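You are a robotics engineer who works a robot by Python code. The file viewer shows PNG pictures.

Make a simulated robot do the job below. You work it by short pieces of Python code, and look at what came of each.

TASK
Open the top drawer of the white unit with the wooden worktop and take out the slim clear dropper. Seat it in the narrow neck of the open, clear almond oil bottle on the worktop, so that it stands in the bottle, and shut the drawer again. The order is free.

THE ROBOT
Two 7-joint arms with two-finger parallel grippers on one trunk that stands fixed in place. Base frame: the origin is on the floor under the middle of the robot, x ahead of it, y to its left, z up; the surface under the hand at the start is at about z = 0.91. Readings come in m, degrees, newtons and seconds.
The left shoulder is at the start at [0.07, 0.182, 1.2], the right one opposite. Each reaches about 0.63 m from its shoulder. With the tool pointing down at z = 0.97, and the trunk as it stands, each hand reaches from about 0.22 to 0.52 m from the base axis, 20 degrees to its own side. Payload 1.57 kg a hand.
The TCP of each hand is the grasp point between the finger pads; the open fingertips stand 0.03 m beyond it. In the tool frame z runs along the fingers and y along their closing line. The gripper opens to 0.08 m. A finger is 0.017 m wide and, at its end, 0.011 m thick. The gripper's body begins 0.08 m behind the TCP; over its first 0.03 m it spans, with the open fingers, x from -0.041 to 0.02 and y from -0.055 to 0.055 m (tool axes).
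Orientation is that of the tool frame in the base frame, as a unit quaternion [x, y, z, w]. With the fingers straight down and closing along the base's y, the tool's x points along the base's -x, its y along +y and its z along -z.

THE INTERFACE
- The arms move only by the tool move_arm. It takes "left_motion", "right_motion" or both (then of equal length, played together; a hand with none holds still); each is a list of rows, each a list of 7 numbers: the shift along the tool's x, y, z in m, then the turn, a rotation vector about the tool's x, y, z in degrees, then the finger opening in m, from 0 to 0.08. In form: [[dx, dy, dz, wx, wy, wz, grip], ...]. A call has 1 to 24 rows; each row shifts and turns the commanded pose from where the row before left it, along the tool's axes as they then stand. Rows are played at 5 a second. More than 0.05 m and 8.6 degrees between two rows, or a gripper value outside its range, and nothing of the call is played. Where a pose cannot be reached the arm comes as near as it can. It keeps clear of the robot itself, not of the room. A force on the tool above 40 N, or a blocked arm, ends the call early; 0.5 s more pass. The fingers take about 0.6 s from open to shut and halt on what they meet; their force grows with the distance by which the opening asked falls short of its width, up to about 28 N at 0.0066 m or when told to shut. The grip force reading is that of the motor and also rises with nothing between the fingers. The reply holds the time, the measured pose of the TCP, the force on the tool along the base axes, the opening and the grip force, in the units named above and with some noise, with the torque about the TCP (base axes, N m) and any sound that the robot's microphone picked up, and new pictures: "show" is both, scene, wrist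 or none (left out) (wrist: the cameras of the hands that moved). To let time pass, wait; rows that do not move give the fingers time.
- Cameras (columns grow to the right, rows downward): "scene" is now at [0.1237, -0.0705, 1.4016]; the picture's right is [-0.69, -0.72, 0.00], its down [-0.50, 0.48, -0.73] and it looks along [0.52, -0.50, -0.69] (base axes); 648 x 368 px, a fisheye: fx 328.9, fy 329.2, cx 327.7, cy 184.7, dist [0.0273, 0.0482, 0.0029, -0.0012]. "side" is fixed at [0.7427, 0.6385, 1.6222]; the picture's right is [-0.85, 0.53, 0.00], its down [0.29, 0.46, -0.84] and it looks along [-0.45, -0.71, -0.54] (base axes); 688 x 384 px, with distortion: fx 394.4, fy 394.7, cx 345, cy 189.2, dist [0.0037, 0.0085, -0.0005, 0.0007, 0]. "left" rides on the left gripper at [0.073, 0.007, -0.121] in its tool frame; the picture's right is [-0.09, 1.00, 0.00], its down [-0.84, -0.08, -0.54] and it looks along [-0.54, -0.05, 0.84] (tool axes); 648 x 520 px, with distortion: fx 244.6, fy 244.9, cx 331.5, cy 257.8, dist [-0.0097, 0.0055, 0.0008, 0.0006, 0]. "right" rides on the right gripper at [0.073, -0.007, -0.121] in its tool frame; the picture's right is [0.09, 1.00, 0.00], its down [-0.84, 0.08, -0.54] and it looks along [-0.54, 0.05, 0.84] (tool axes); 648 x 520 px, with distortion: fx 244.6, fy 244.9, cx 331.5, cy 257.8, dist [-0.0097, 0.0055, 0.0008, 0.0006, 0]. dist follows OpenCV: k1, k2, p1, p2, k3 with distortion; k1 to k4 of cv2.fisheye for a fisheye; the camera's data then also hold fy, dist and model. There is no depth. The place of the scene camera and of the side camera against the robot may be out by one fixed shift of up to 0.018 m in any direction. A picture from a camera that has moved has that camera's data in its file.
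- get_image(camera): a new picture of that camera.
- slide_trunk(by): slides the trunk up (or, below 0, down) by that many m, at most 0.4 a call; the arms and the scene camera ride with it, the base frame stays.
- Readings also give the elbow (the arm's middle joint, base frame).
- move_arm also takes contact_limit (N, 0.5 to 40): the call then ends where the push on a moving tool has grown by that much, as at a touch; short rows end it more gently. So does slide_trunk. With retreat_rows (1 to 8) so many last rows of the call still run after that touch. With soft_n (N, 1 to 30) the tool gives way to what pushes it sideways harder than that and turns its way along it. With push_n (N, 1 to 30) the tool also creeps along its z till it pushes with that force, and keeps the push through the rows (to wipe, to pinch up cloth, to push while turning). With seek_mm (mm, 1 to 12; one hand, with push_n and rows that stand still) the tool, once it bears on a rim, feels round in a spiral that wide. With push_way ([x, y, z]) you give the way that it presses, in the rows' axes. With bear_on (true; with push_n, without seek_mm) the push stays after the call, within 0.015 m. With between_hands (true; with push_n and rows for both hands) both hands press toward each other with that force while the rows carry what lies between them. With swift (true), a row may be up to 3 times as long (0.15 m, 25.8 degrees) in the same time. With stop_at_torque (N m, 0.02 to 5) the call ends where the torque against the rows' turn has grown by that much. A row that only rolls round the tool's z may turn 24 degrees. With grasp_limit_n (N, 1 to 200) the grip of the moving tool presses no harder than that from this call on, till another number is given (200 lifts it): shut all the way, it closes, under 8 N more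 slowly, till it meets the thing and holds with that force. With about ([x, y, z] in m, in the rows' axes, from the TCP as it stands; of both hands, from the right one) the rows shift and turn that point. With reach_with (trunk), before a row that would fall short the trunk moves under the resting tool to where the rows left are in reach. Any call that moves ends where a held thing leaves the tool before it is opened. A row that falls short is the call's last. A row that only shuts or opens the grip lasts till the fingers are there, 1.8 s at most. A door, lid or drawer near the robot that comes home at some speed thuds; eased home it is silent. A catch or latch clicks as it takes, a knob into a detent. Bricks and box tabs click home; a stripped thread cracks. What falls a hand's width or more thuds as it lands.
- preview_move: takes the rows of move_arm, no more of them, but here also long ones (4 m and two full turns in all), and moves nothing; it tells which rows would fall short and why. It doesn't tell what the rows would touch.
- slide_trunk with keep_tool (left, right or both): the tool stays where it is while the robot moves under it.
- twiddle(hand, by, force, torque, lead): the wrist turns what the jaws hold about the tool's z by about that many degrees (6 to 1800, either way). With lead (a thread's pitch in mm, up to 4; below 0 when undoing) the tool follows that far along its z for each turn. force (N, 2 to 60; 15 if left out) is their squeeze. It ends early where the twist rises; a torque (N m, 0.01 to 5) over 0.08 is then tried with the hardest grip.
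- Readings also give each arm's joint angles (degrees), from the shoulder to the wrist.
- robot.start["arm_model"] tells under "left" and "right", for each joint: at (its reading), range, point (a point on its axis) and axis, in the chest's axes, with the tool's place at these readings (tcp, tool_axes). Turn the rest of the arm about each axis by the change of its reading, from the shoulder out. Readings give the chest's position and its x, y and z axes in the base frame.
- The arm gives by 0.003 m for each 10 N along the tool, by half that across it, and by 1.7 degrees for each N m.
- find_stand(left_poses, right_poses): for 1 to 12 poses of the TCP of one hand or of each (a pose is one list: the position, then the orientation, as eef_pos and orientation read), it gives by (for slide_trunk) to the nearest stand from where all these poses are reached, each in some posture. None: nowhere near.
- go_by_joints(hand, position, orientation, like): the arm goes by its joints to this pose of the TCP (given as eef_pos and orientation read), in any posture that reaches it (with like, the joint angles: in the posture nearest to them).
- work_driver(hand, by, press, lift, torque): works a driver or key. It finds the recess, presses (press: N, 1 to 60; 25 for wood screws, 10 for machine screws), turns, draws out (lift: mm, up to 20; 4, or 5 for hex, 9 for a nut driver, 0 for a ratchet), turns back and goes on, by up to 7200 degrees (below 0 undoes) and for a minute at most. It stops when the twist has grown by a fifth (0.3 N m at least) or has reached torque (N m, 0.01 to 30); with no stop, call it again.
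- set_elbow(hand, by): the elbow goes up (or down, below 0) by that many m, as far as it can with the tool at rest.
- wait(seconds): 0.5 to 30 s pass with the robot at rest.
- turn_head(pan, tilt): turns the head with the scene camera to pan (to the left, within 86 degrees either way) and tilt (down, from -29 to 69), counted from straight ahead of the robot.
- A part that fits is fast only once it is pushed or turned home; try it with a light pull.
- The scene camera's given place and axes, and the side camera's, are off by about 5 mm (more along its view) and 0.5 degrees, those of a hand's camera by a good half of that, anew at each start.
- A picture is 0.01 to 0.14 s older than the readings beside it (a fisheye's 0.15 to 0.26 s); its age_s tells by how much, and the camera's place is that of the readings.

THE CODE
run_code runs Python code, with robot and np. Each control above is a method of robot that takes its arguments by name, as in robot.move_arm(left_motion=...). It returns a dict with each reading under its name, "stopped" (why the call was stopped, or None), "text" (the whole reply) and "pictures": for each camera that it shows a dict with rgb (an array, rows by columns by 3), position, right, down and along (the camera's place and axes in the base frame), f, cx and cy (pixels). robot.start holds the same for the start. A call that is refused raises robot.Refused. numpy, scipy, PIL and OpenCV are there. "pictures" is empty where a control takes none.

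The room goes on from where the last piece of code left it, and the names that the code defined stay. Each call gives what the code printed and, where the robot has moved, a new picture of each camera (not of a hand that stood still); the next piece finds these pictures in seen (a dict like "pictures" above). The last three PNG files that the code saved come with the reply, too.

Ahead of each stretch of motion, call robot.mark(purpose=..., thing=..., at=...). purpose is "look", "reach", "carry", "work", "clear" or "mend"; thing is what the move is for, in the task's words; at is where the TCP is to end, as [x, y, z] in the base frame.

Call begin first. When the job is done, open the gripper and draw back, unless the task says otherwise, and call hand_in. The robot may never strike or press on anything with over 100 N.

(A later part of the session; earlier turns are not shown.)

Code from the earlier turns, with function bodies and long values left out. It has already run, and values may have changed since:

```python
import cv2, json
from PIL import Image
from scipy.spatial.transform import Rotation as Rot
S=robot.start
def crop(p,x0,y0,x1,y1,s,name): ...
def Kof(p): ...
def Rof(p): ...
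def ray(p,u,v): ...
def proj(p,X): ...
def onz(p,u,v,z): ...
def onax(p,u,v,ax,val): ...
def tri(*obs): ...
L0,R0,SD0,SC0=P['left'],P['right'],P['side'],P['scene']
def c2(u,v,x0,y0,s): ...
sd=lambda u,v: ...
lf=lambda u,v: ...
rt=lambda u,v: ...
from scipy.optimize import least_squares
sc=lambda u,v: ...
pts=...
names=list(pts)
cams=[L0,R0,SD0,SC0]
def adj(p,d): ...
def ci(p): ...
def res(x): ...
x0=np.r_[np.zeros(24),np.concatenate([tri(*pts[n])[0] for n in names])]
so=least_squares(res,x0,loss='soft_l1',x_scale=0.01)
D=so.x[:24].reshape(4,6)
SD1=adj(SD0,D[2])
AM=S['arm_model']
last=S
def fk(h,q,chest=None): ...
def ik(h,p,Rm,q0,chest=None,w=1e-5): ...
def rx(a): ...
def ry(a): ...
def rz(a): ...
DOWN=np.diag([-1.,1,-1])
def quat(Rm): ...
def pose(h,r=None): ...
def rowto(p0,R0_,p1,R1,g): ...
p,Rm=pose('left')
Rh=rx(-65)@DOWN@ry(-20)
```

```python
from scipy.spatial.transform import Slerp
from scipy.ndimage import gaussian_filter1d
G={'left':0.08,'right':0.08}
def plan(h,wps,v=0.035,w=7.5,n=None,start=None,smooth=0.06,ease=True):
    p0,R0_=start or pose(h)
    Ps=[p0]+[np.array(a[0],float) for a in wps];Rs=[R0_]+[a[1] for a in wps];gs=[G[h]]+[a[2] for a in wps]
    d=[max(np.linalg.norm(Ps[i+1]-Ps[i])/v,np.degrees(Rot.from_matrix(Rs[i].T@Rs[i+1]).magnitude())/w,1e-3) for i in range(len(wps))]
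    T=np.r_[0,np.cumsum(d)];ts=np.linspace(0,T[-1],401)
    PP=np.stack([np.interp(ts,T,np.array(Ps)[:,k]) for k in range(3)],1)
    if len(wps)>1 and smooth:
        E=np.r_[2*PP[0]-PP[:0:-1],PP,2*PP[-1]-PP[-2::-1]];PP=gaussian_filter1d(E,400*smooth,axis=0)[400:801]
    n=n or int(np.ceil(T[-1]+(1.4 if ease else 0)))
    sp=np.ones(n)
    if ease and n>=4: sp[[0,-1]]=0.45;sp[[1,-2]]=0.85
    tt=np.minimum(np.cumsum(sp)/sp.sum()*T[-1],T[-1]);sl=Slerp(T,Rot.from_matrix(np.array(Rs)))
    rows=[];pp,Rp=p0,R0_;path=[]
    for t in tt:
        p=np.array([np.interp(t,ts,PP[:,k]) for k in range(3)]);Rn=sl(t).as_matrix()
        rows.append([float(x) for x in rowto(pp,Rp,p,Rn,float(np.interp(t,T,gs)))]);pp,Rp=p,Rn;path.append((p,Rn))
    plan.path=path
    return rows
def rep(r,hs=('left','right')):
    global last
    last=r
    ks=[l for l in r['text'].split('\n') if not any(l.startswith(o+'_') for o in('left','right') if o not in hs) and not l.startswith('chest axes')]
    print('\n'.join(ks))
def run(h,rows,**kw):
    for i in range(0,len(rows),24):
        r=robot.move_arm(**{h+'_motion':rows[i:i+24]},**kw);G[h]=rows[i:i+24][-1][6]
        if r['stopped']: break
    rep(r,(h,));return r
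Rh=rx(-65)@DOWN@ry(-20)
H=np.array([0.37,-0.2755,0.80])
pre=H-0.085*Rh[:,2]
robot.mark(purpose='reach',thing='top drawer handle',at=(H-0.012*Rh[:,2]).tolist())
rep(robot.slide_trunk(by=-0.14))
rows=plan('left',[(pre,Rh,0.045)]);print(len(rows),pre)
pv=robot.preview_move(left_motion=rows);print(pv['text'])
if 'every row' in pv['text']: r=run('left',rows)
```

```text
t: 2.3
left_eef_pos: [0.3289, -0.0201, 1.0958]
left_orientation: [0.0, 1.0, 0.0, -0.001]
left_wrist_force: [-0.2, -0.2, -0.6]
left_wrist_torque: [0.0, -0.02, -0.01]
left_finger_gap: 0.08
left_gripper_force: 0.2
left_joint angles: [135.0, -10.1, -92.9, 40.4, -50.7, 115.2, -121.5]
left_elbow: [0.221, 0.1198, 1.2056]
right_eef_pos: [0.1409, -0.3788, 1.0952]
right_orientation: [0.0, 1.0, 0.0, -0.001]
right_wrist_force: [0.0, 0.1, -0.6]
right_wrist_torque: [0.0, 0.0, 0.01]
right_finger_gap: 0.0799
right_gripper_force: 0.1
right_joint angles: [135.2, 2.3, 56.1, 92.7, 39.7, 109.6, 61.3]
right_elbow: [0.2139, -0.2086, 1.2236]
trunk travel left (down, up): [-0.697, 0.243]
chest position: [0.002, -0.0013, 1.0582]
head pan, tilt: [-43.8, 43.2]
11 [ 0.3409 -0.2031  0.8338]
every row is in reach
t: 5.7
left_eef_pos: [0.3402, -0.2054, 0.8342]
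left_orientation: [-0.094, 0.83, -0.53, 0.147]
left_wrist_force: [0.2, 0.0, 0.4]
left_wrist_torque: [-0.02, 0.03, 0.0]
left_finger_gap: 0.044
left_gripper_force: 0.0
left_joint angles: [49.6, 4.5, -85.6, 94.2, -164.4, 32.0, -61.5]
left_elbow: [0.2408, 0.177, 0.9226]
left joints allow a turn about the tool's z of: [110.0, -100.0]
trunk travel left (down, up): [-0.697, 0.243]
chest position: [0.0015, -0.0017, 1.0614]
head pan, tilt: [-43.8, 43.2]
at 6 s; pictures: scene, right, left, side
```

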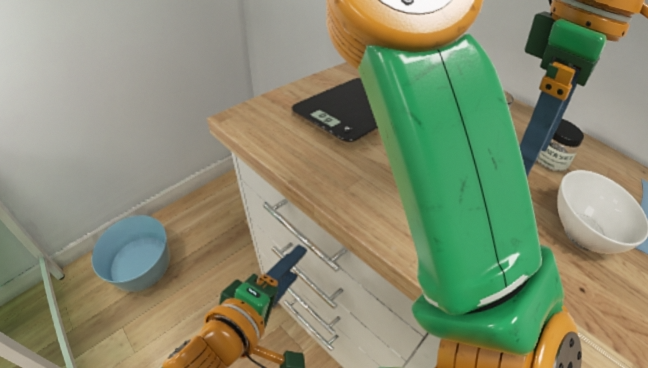

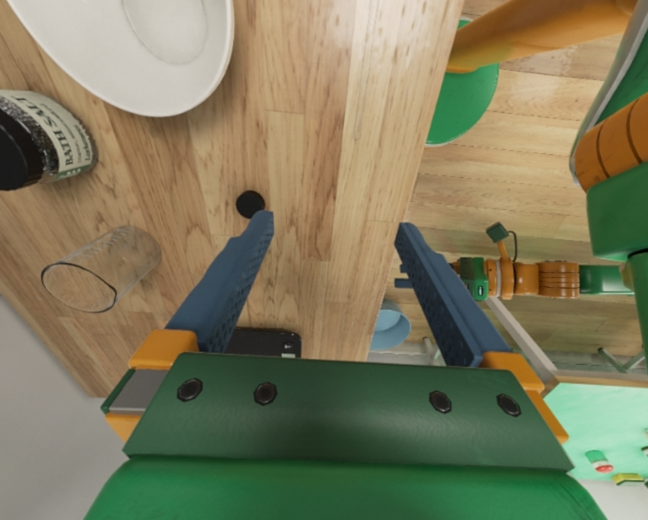

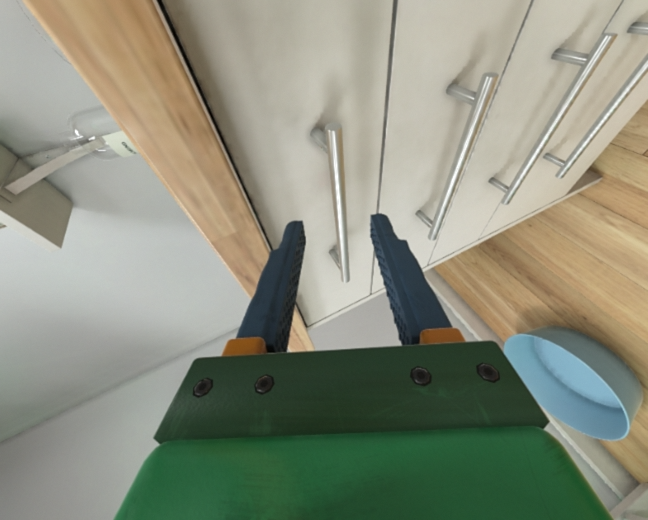

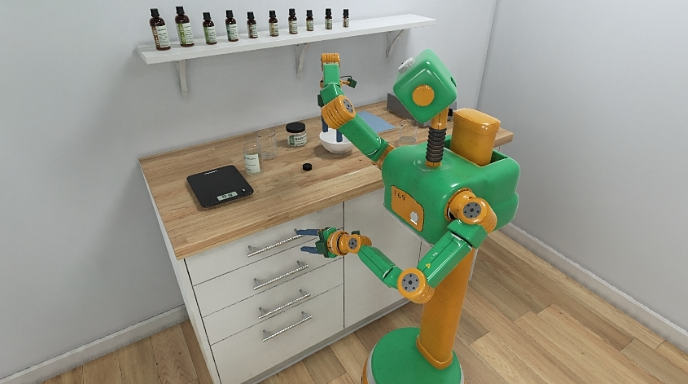

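```python
L1=seen['left'];R1=seen['right'];SC1=seen['scene']
print(tri((L1,333,125),lf(843,412)),tri((L1,346,281),lf(955,755)))
sd1=lambda u,v:(SD1,*c2(u,v,130,100,4))
print(tri((L1,333,125),lf(843,412),sd1(703,536)),tri((L1,346,281),lf(955,755),sd1(471,623)))
print(tri((L1,317,134),lf(790,460)),tri((L1,452,89),lf(892,418)))
print(proj(L1,[[0.307,-0.2755,0.80],[0.506,-0.2755,0.8]]))
crop(L1,20,80,160,190,8,'a.png');crop(SC1,470,60,560,130,10,'b.png')
```

```text
(array([ 0.3091, -0.2766,  0.7936]), [0.0007, 0.0007]) (array([ 0.5101, -0.2765,  0.7932]), [0.0005, 0.0005])
(array([ 0.3079, -0.2753,  0.7963]), [0.0023, 0.0006, 0.0022]) (array([ 0.507 , -0.2754,  0.7962]), [0.0025, 0.0014, 0.0025])
(array([ 0.3303, -0.3143,  0.7918]), [0.0013, 0.0013]) (array([ 0.3285, -0.3102,  0.6538]), [0.0008, 0.0008])
[[324.4179 124.1124]
 [341.4579 281.8685]]
at 6 s; pictures: a.png, b.png
```

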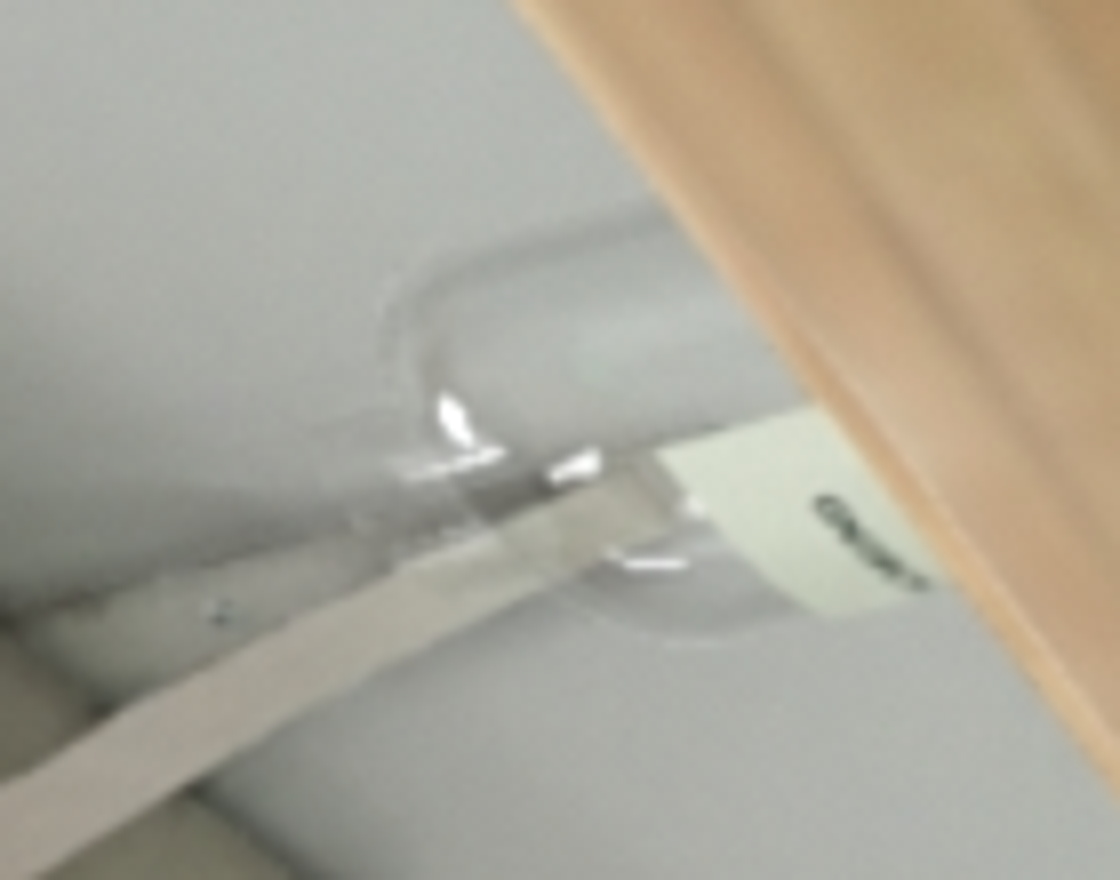

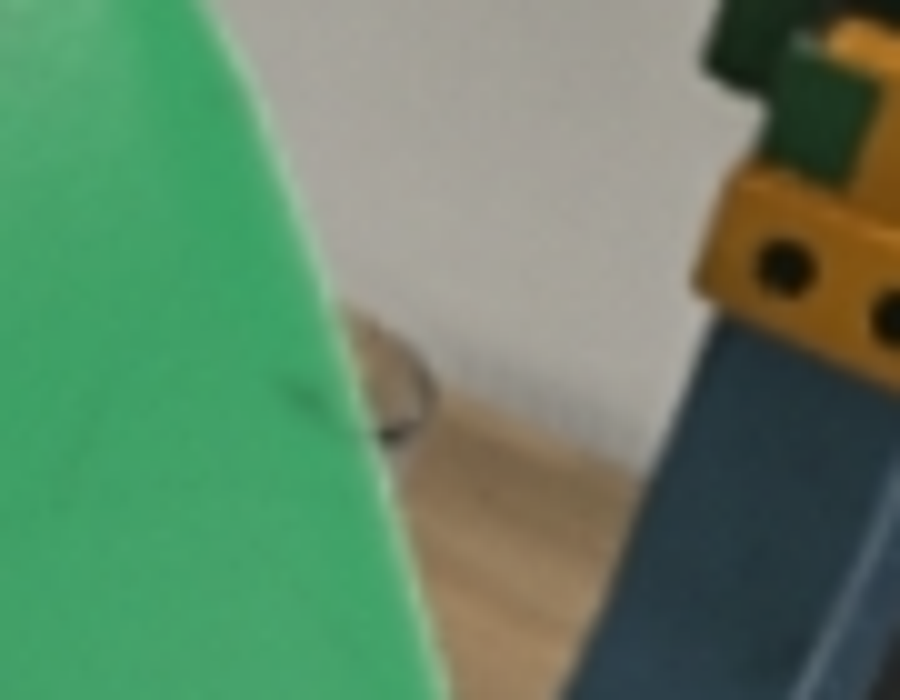

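```python
H=np.array([0.368,-0.276,0.7945]);gp=H-0.012*Rh[:,2]
rows=plan('left',[(gp,Rh,0.032)],v=0.02)
print(robot.preview_move(left_motion=rows)['text'])
r=run('left',rows+[[0,0,0,0,0,0,0.0]])
if not r['stopped'] and 0.006<r['left_finger_gap']<0.016:
    p,Rm=pose('left');tgt=p+[0,0.24,0]
    robot.mark(purpose='work',thing='top drawer',at=tgt.tolist())
    rows=plan('left',[(tgt,Rm,0.0)],v=0.015)
    print(robot.preview_move(left_motion=rows)['text'])
    r=run('left',rows,soft_n=8)
```

```text
every row is in reach
t: 7.9
left_eef_pos: [0.3647, -0.2662, 0.8021]
left_orientation: [-0.091, 0.829, -0.532, 0.146]
left_wrist_force: [2.6, -4.0, 10.4]
left_wrist_torque: [-0.08, -0.01, -0.06]
left_finger_gap: 0.0115
left_gripper_force: 27.8
left_joint angles: [49.8, -15.7, -87.3, 57.8, -155.8, 15.8, -71.5]
left_elbow: [0.2273, 0.1011, 0.932]
left joints allow a turn about the tool's z of: [120.0, -20.0]
trunk travel left (down, up): [-0.697, 0.243]
chest position: [0.0016, -0.0033, 1.061]
head pan, tilt: [-43.8, 43.2]
every row is in reach
t: 12.0
left_eef_pos: [0.3653, -0.0283, 0.8018]
left_orientation: [-0.097, 0.82, -0.545, 0.145]
left_wrist_force: [3.6, -4.1, -11.3]
left_wrist_torque: [0.19, 0.05, -0.2]
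left_finger_gap: 0.0114
left_gripper_force: 28.0
left_joint angles: [53.1, 45.8, -93.7, 107.6, -147.3, 1.9, -76.2]
left_elbow: [0.203, 0.3215, 0.9598]
left joints allow a turn about the tool's z of: [110.0, -330.0]
trunk travel left (down, up): [-0.697, 0.243]
chest position: [0.0036, -0.0012, 1.0592]
head pan, tilt: [-43.8, 43.2]
at 12 s; pictures: scene, left, side
```

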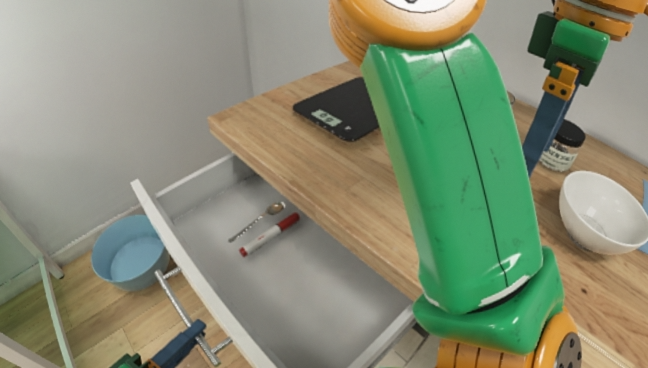

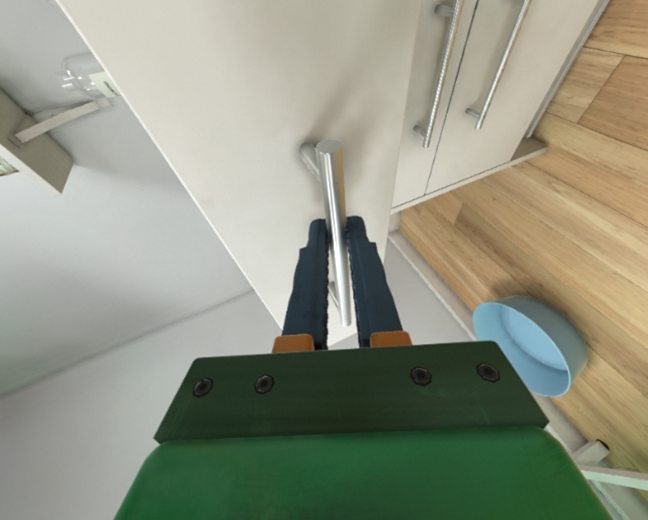

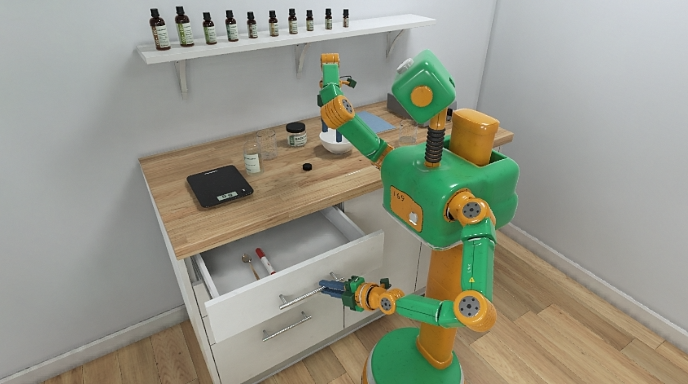

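```python
L2=seen['left'];SC2=seen['scene'];SD2=seen['side']
def avg(cam,n=8):
    ps=[robot.get_image(camera=cam)['pictures'][cam] for _ in range(n)]
    p=dict(ps[-1]);p['f32']=np.mean([q['rgb'].astype(np.float32) for q in ps],0);p['rgb']=p['f32'].round().astype(np.uint8)
    for k in('position','right','down','along'):p[k]=np.mean([q[k] for q in ps],0)
    return p
def crope(p,x0,y0,x1,y1,s,name,lo=1,hi=99):
    a=p.get('f32',p['rgb'])[y0:y1,x0:x1].astype(np.float32);l,h=np.percentile(a,[lo,hi],axis=(0,1))
    a=cv2.resize((a-l)/(h-l)*255,None,fx=s,fy=s,interpolation=cv2.INTER_CUBIC)
    Image.fromarray(np.clip(a,0,255).astype(np.uint8)).save(name)
crope(SC2,130,140,430,368,4,'a.png');crope(SD2,190,195,390,310,6,'b.png')
```

```text
at 12 s; pictures: a.png, b.png
```

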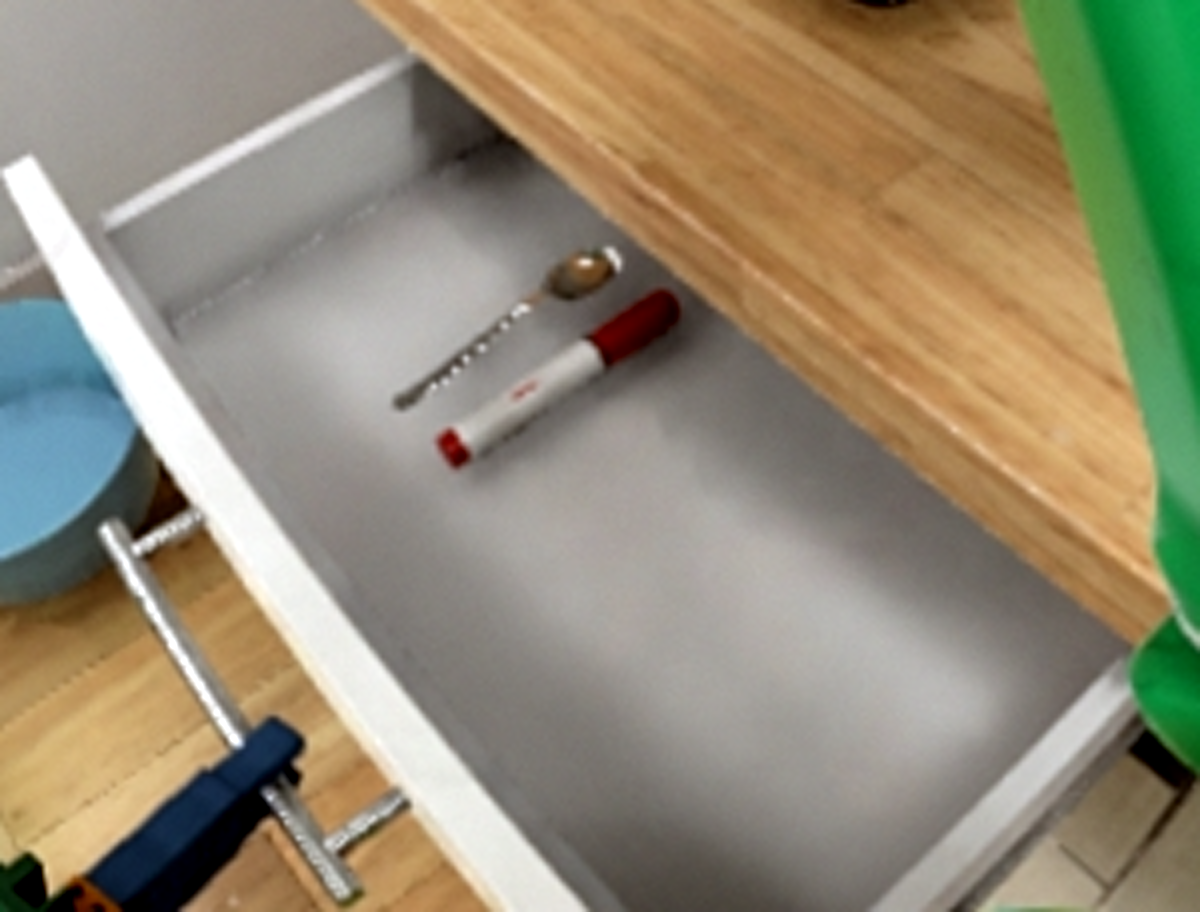

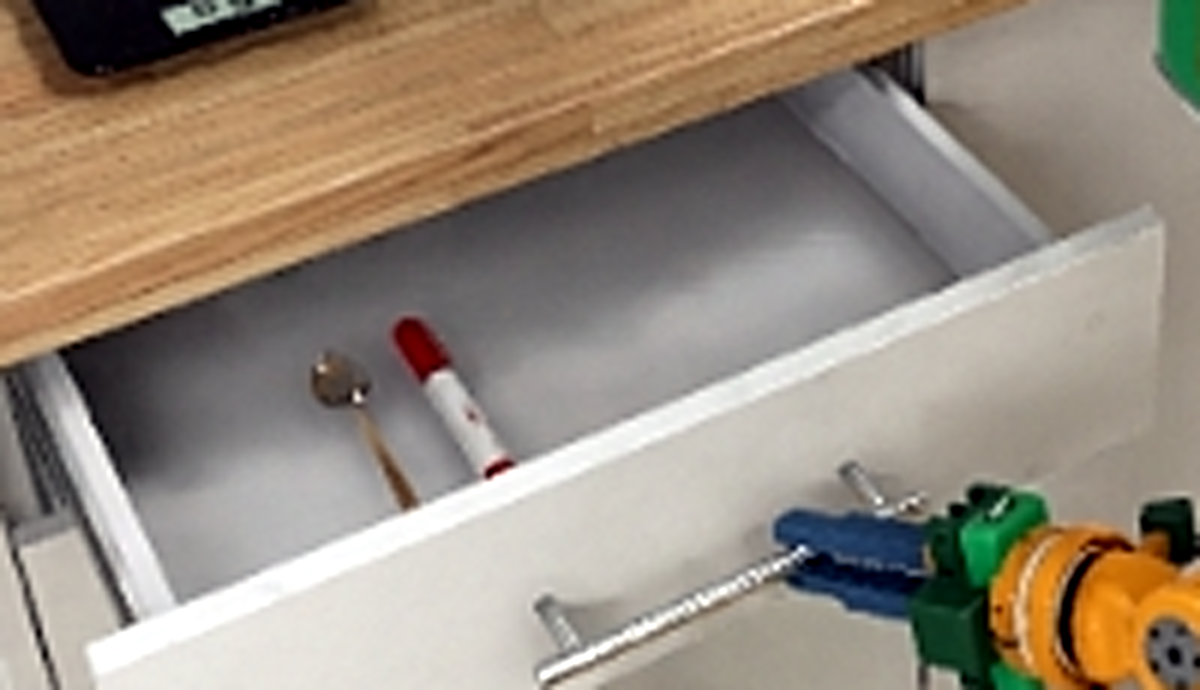

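```python
A=avg('scene');B=avg('side')
def hp(p,x0,y0,x1,y1,s,name,gain=14,sig=5):
    g=p.get('f32',p['rgb']).astype(np.float32).mean(2);d=g-cv2.GaussianBlur(g,(0,0),sig)
    a=cv2.resize(128+gain*d[y0:y1,x0:x1],None,fx=s,fy=s,interpolation=cv2.INTER_CUBIC)
    Image.fromarray(np.clip(a,0,255).astype(np.uint8)).save(name)
hp(A,130,140,430,368,4,'a.png');hp(B,190,195,390,310,6,'b.png')
fs=lambda p:adj(p,D[3]);fd=lambda p:adj(p,D[2])
print('marker',tri((fs(SC2),*c2(668,303,130,140,4)),(fd(SD2),*c2(407,325,190,195,6))),tri((fs(SC2),*c2(452,448,130,140,4)),(fd(SD2),*c2(501,472,190,195,6))))
print('spoon',tri((fs(SC2),*c2(580,275,130,140,4)),(fd(SD2),*c2(338,380,190,195,6))))
print('visible to',onz(fd(SD2),*c2(550,175,190,195,6),0.76))
print('front top',tri((fs(SC2),*c2(8,170,130,140,4)),(fd(SD2),*c2(95,675,190,195,6))))
p,Rm=pose('left')
for d in(0.1,0.15,0.2): print(robot.preview_move(left_motion=[rowto(p,Rm,p+[0,d,0],Rm,0)])['text'])
```

```text
marker (array([ 0.4601, -0.3161,  0.7732]), [0.0009, 0.0009]) (array([ 0.4609, -0.1877,  0.7727]), [0.0012, 0.0012])
spoon (array([ 0.5061, -0.2967,  0.7712]), [0.0009, 0.0009])
visible to [ 0.3344 -0.4137  0.76  ]
front top (array([ 0.6758, -0.0809,  0.8645]), [0.0011, 0.0011])
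every row is in reach
every row is in reach
every row is in reach
at 12 s; pictures: scene, side, a.png, b.png
```

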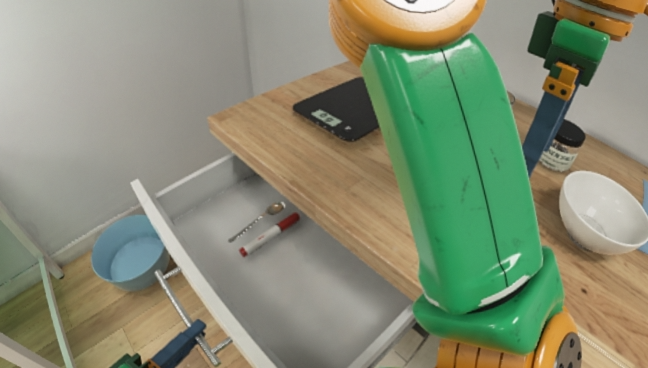

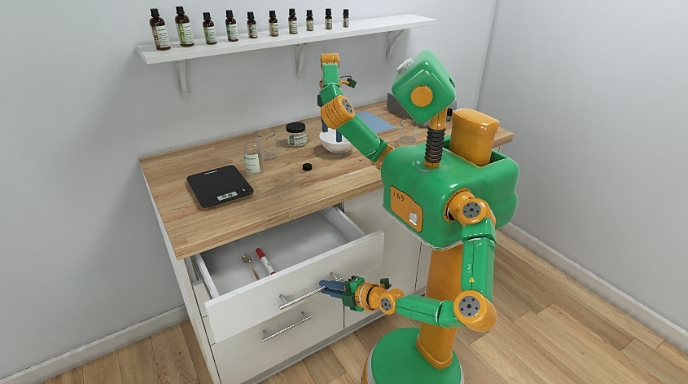

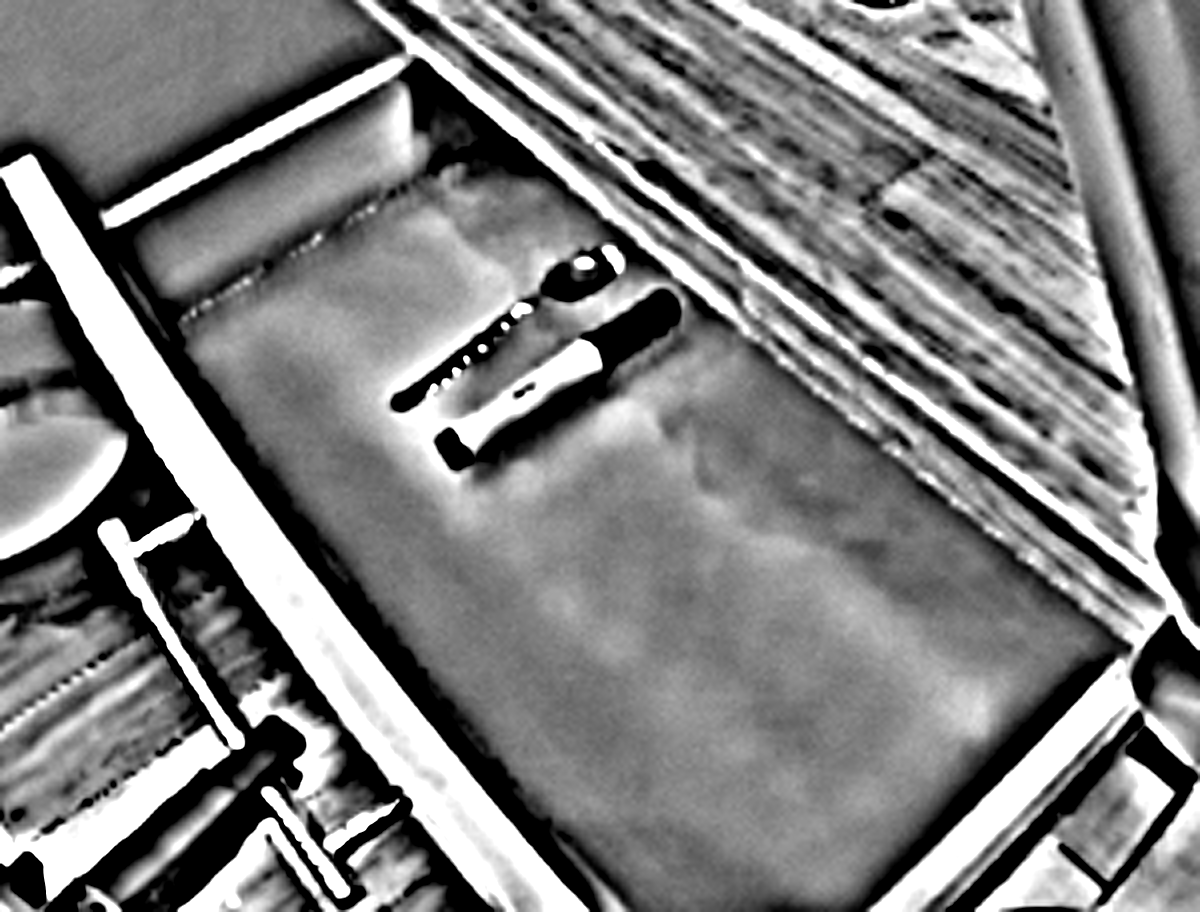

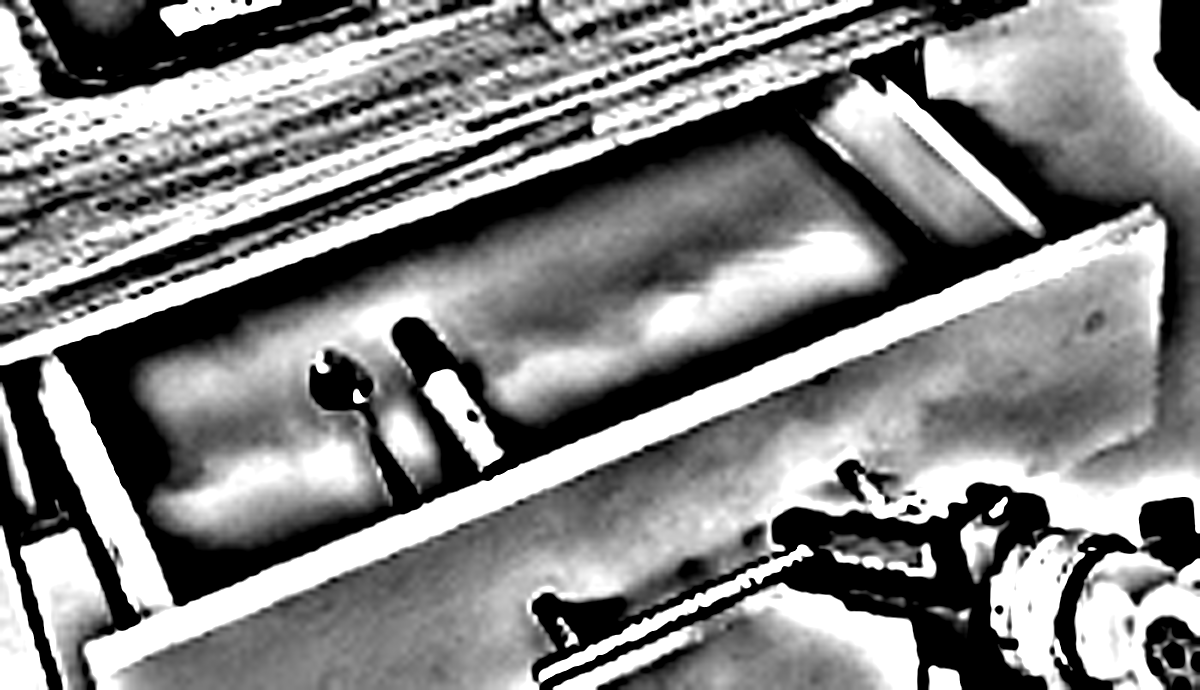

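```python
print(onz(fs(SC2),285,367,0.765),onz(fs(SC2),348,367,0.765))
R2=avg('right');crope(R2,380,60,600,360,4,'a.png');hp(R2,380,60,600,360,4,'b.png')
```

```text
[ 0.2516 -0.1125  0.765 ] [ 0.1887 -0.1793  0.765 ]
at 12 s; pictures: a.png, b.png
```

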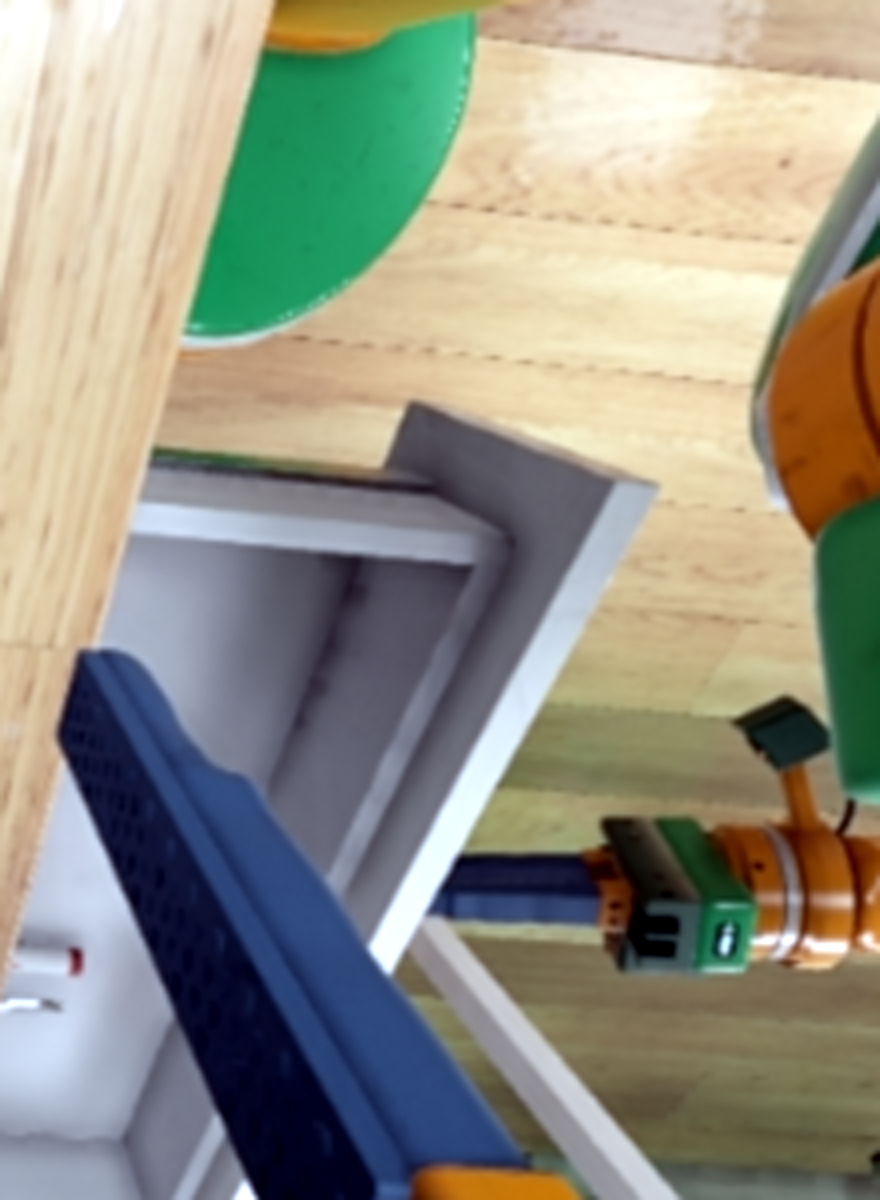

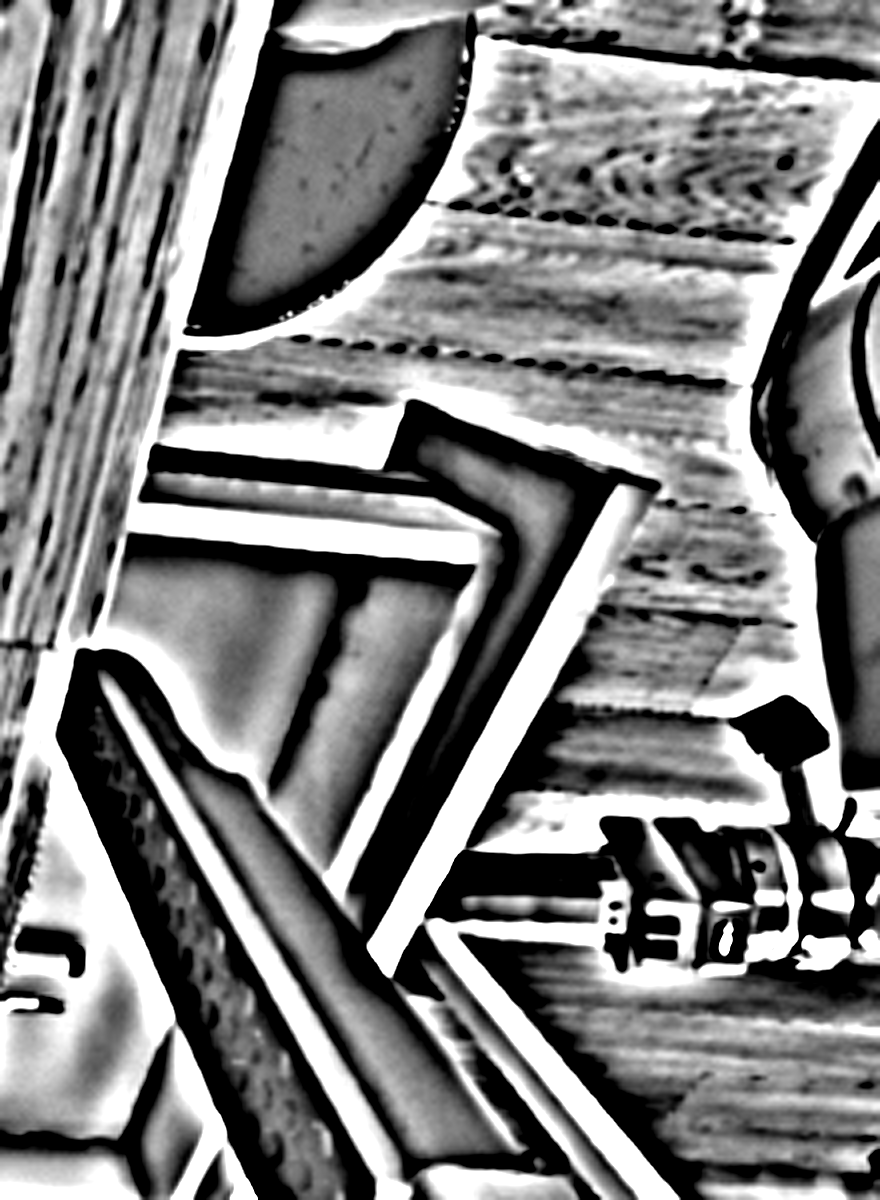

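```python
p,Rm=pose('left');tgt=p+[0,0.16,0]
robot.mark(purpose='work',thing='top drawer',at=tgt.tolist())
rows=plan('left',[(tgt,Rm,0.0)],v=0.012)
r=run('left',rows,soft_n=6,contact_limit=16)
```

```text
t: 18.9
left_eef_pos: [0.3637, 0.1333, 0.8015]
left_orientation: [-0.092, 0.815, -0.555, 0.138]
left_wrist_force: [2.0, -4.5, 4.3]
left_wrist_torque: [-0.14, 0.09, 0.04]
left_finger_gap: 0.0114
left_gripper_force: 27.9
left_joint angles: [75.7, 66.4, -123.9, 92.8, -162.4, -39.8, -57.4]
left_elbow: [0.1679, 0.3748, 1.0222]
left joints allow a turn about the tool's z of: [110.0, -240.0]
trunk travel left (down, up): [-0.697, 0.243]
chest position: [0.0009, -0.002, 1.0601]
head pan, tilt: [-43.8, 43.2]
at 19 s; pictures: scene, left, side
```

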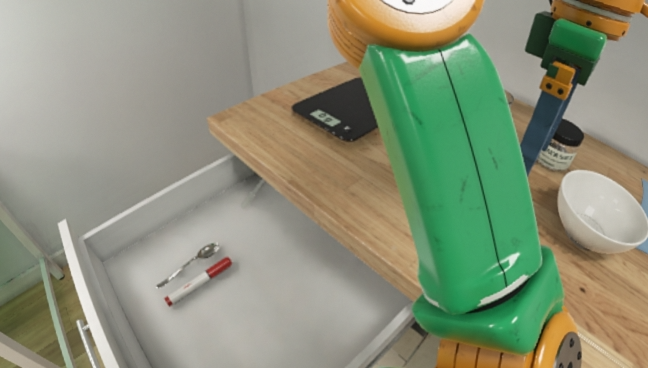

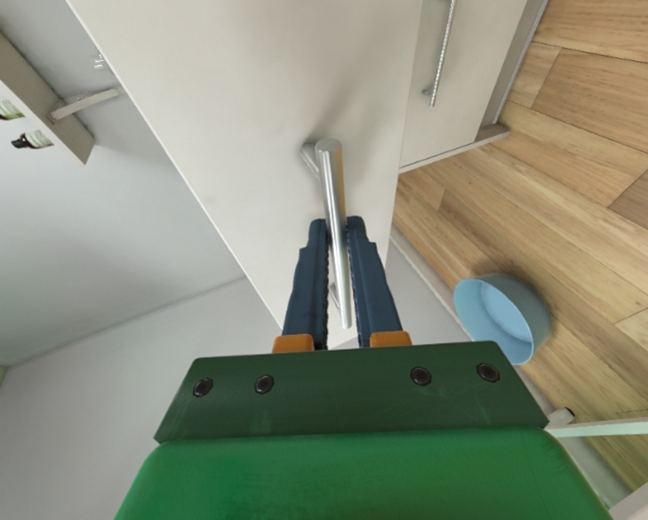

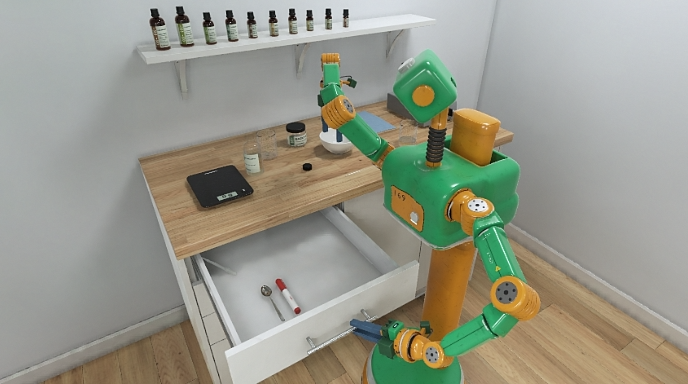

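```python
A3=avg('scene');B3=avg('side')
crope(A3,215,150,305,230,12,'a.png');crope(B3,185,235,265,295,14,'b.png');hp(B3,185,235,265,295,14,'c.png',gain=6,sig=3)
```

```text
at 19 s; pictures: a.png, b.png, c.png
```

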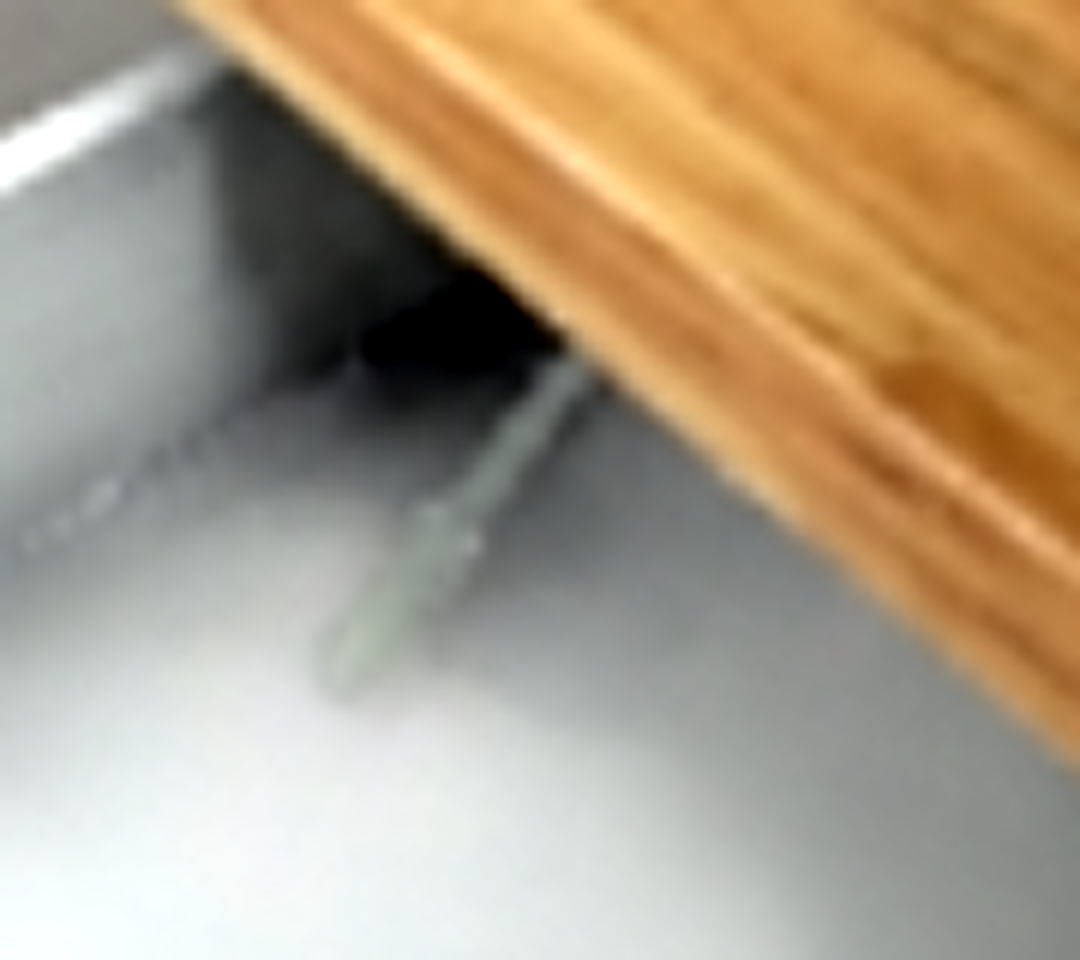

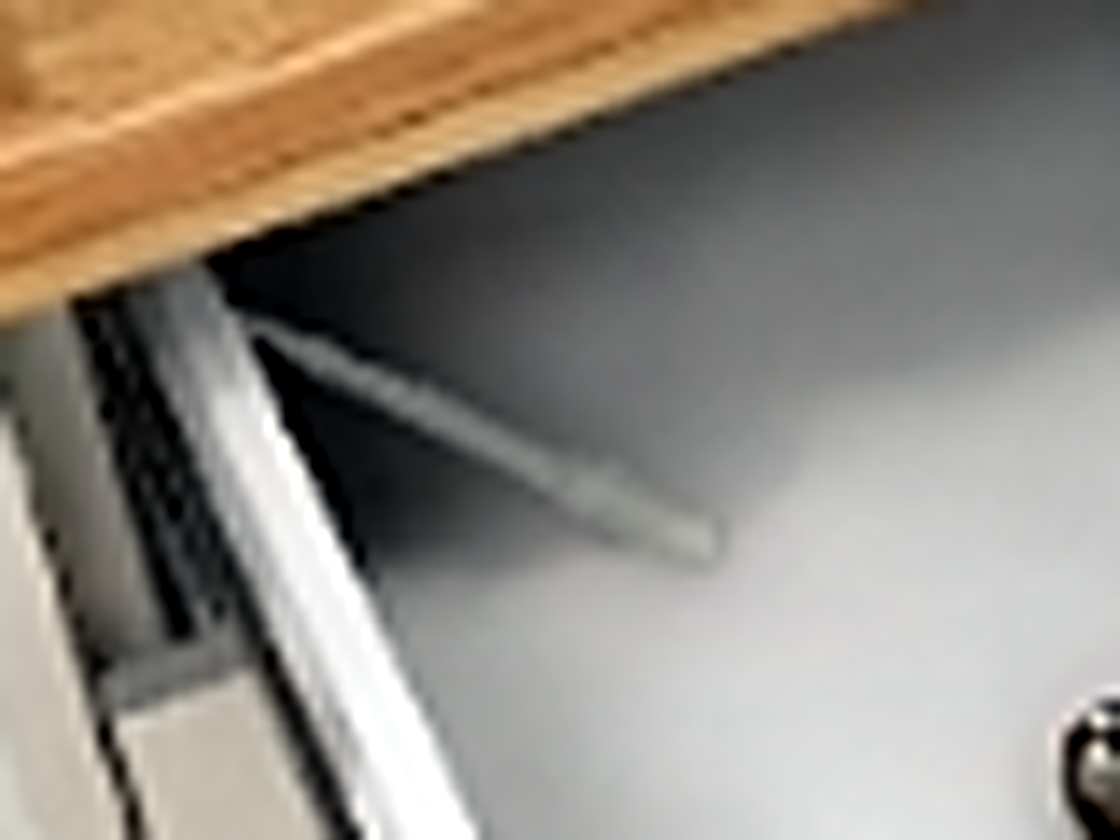

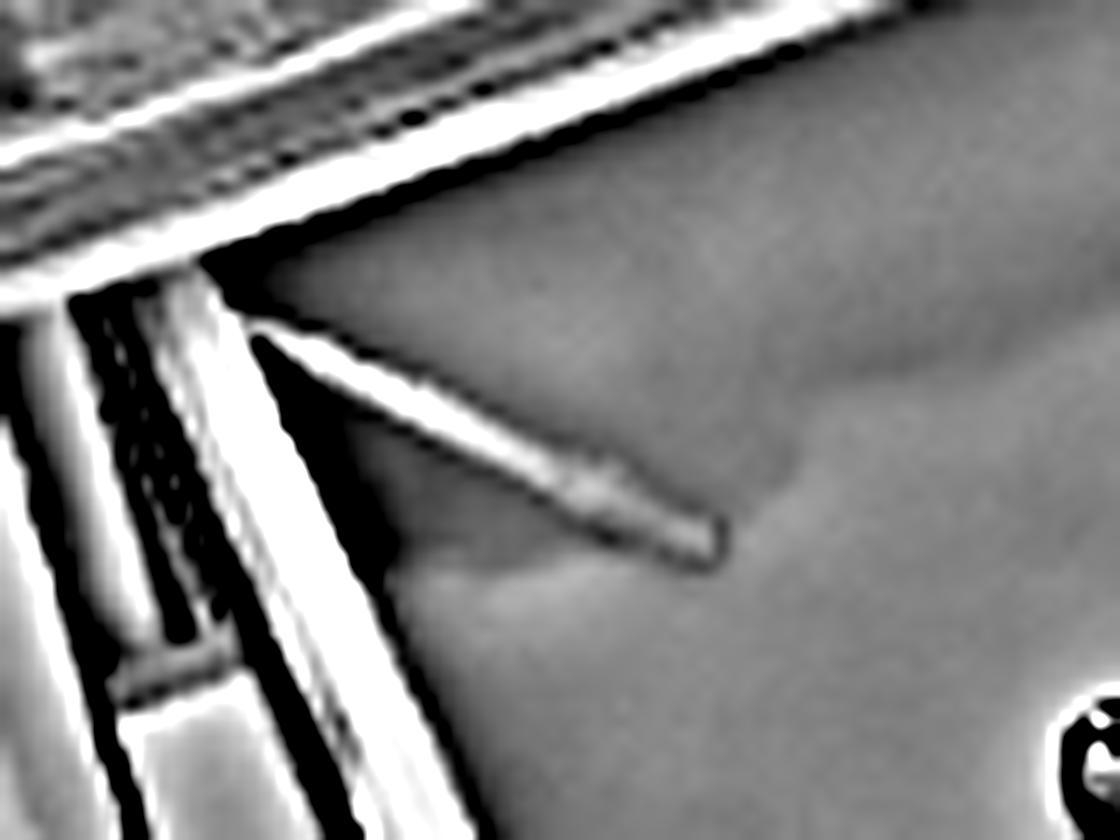

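```python
a=lambda u,v:(fs(A3),*c2(u,v,215,150,12));b=lambda u,v:(fd(B3),*c2(u,v,185,235,14))
print('end',tri(a(335,688),b(722,552)))
print('collar',tri(a(448,522),b(585,483)))
for uv in[(245,320),(420,402),(585,483),(722,552)]:print(onz(*b(*uv),0.769))
for uv in[(575,365),(448,522),(335,688)]:print(onz(*a(*uv),0.769))
crope(L2,40,40,130,120,12,'a.png');hp(L1,40,90,140,180,10,'b.png',gain=10,sig=3);hp(B3,230,120,290,180,16,'c.png',gain=10,sig=3)
```

```text
end (array([ 0.5552, -0.2502,  0.7684]), [0.0005, 0.0005])
collar (array([ 0.5738, -0.2868,  0.7689]), [0.0014, 0.0014])
[ 0.6221 -0.3762  0.769 ]
[ 0.5965 -0.3289  0.769 ]
[ 0.5735 -0.2848  0.769 ]
[ 0.5552 -0.2489  0.769 ]
[ 0.593  -0.3292  0.769 ]
[ 0.5751 -0.2881  0.769 ]
[ 0.5552 -0.2504  0.769 ]
at 19 s; pictures: a.png, b.png, c.png
```

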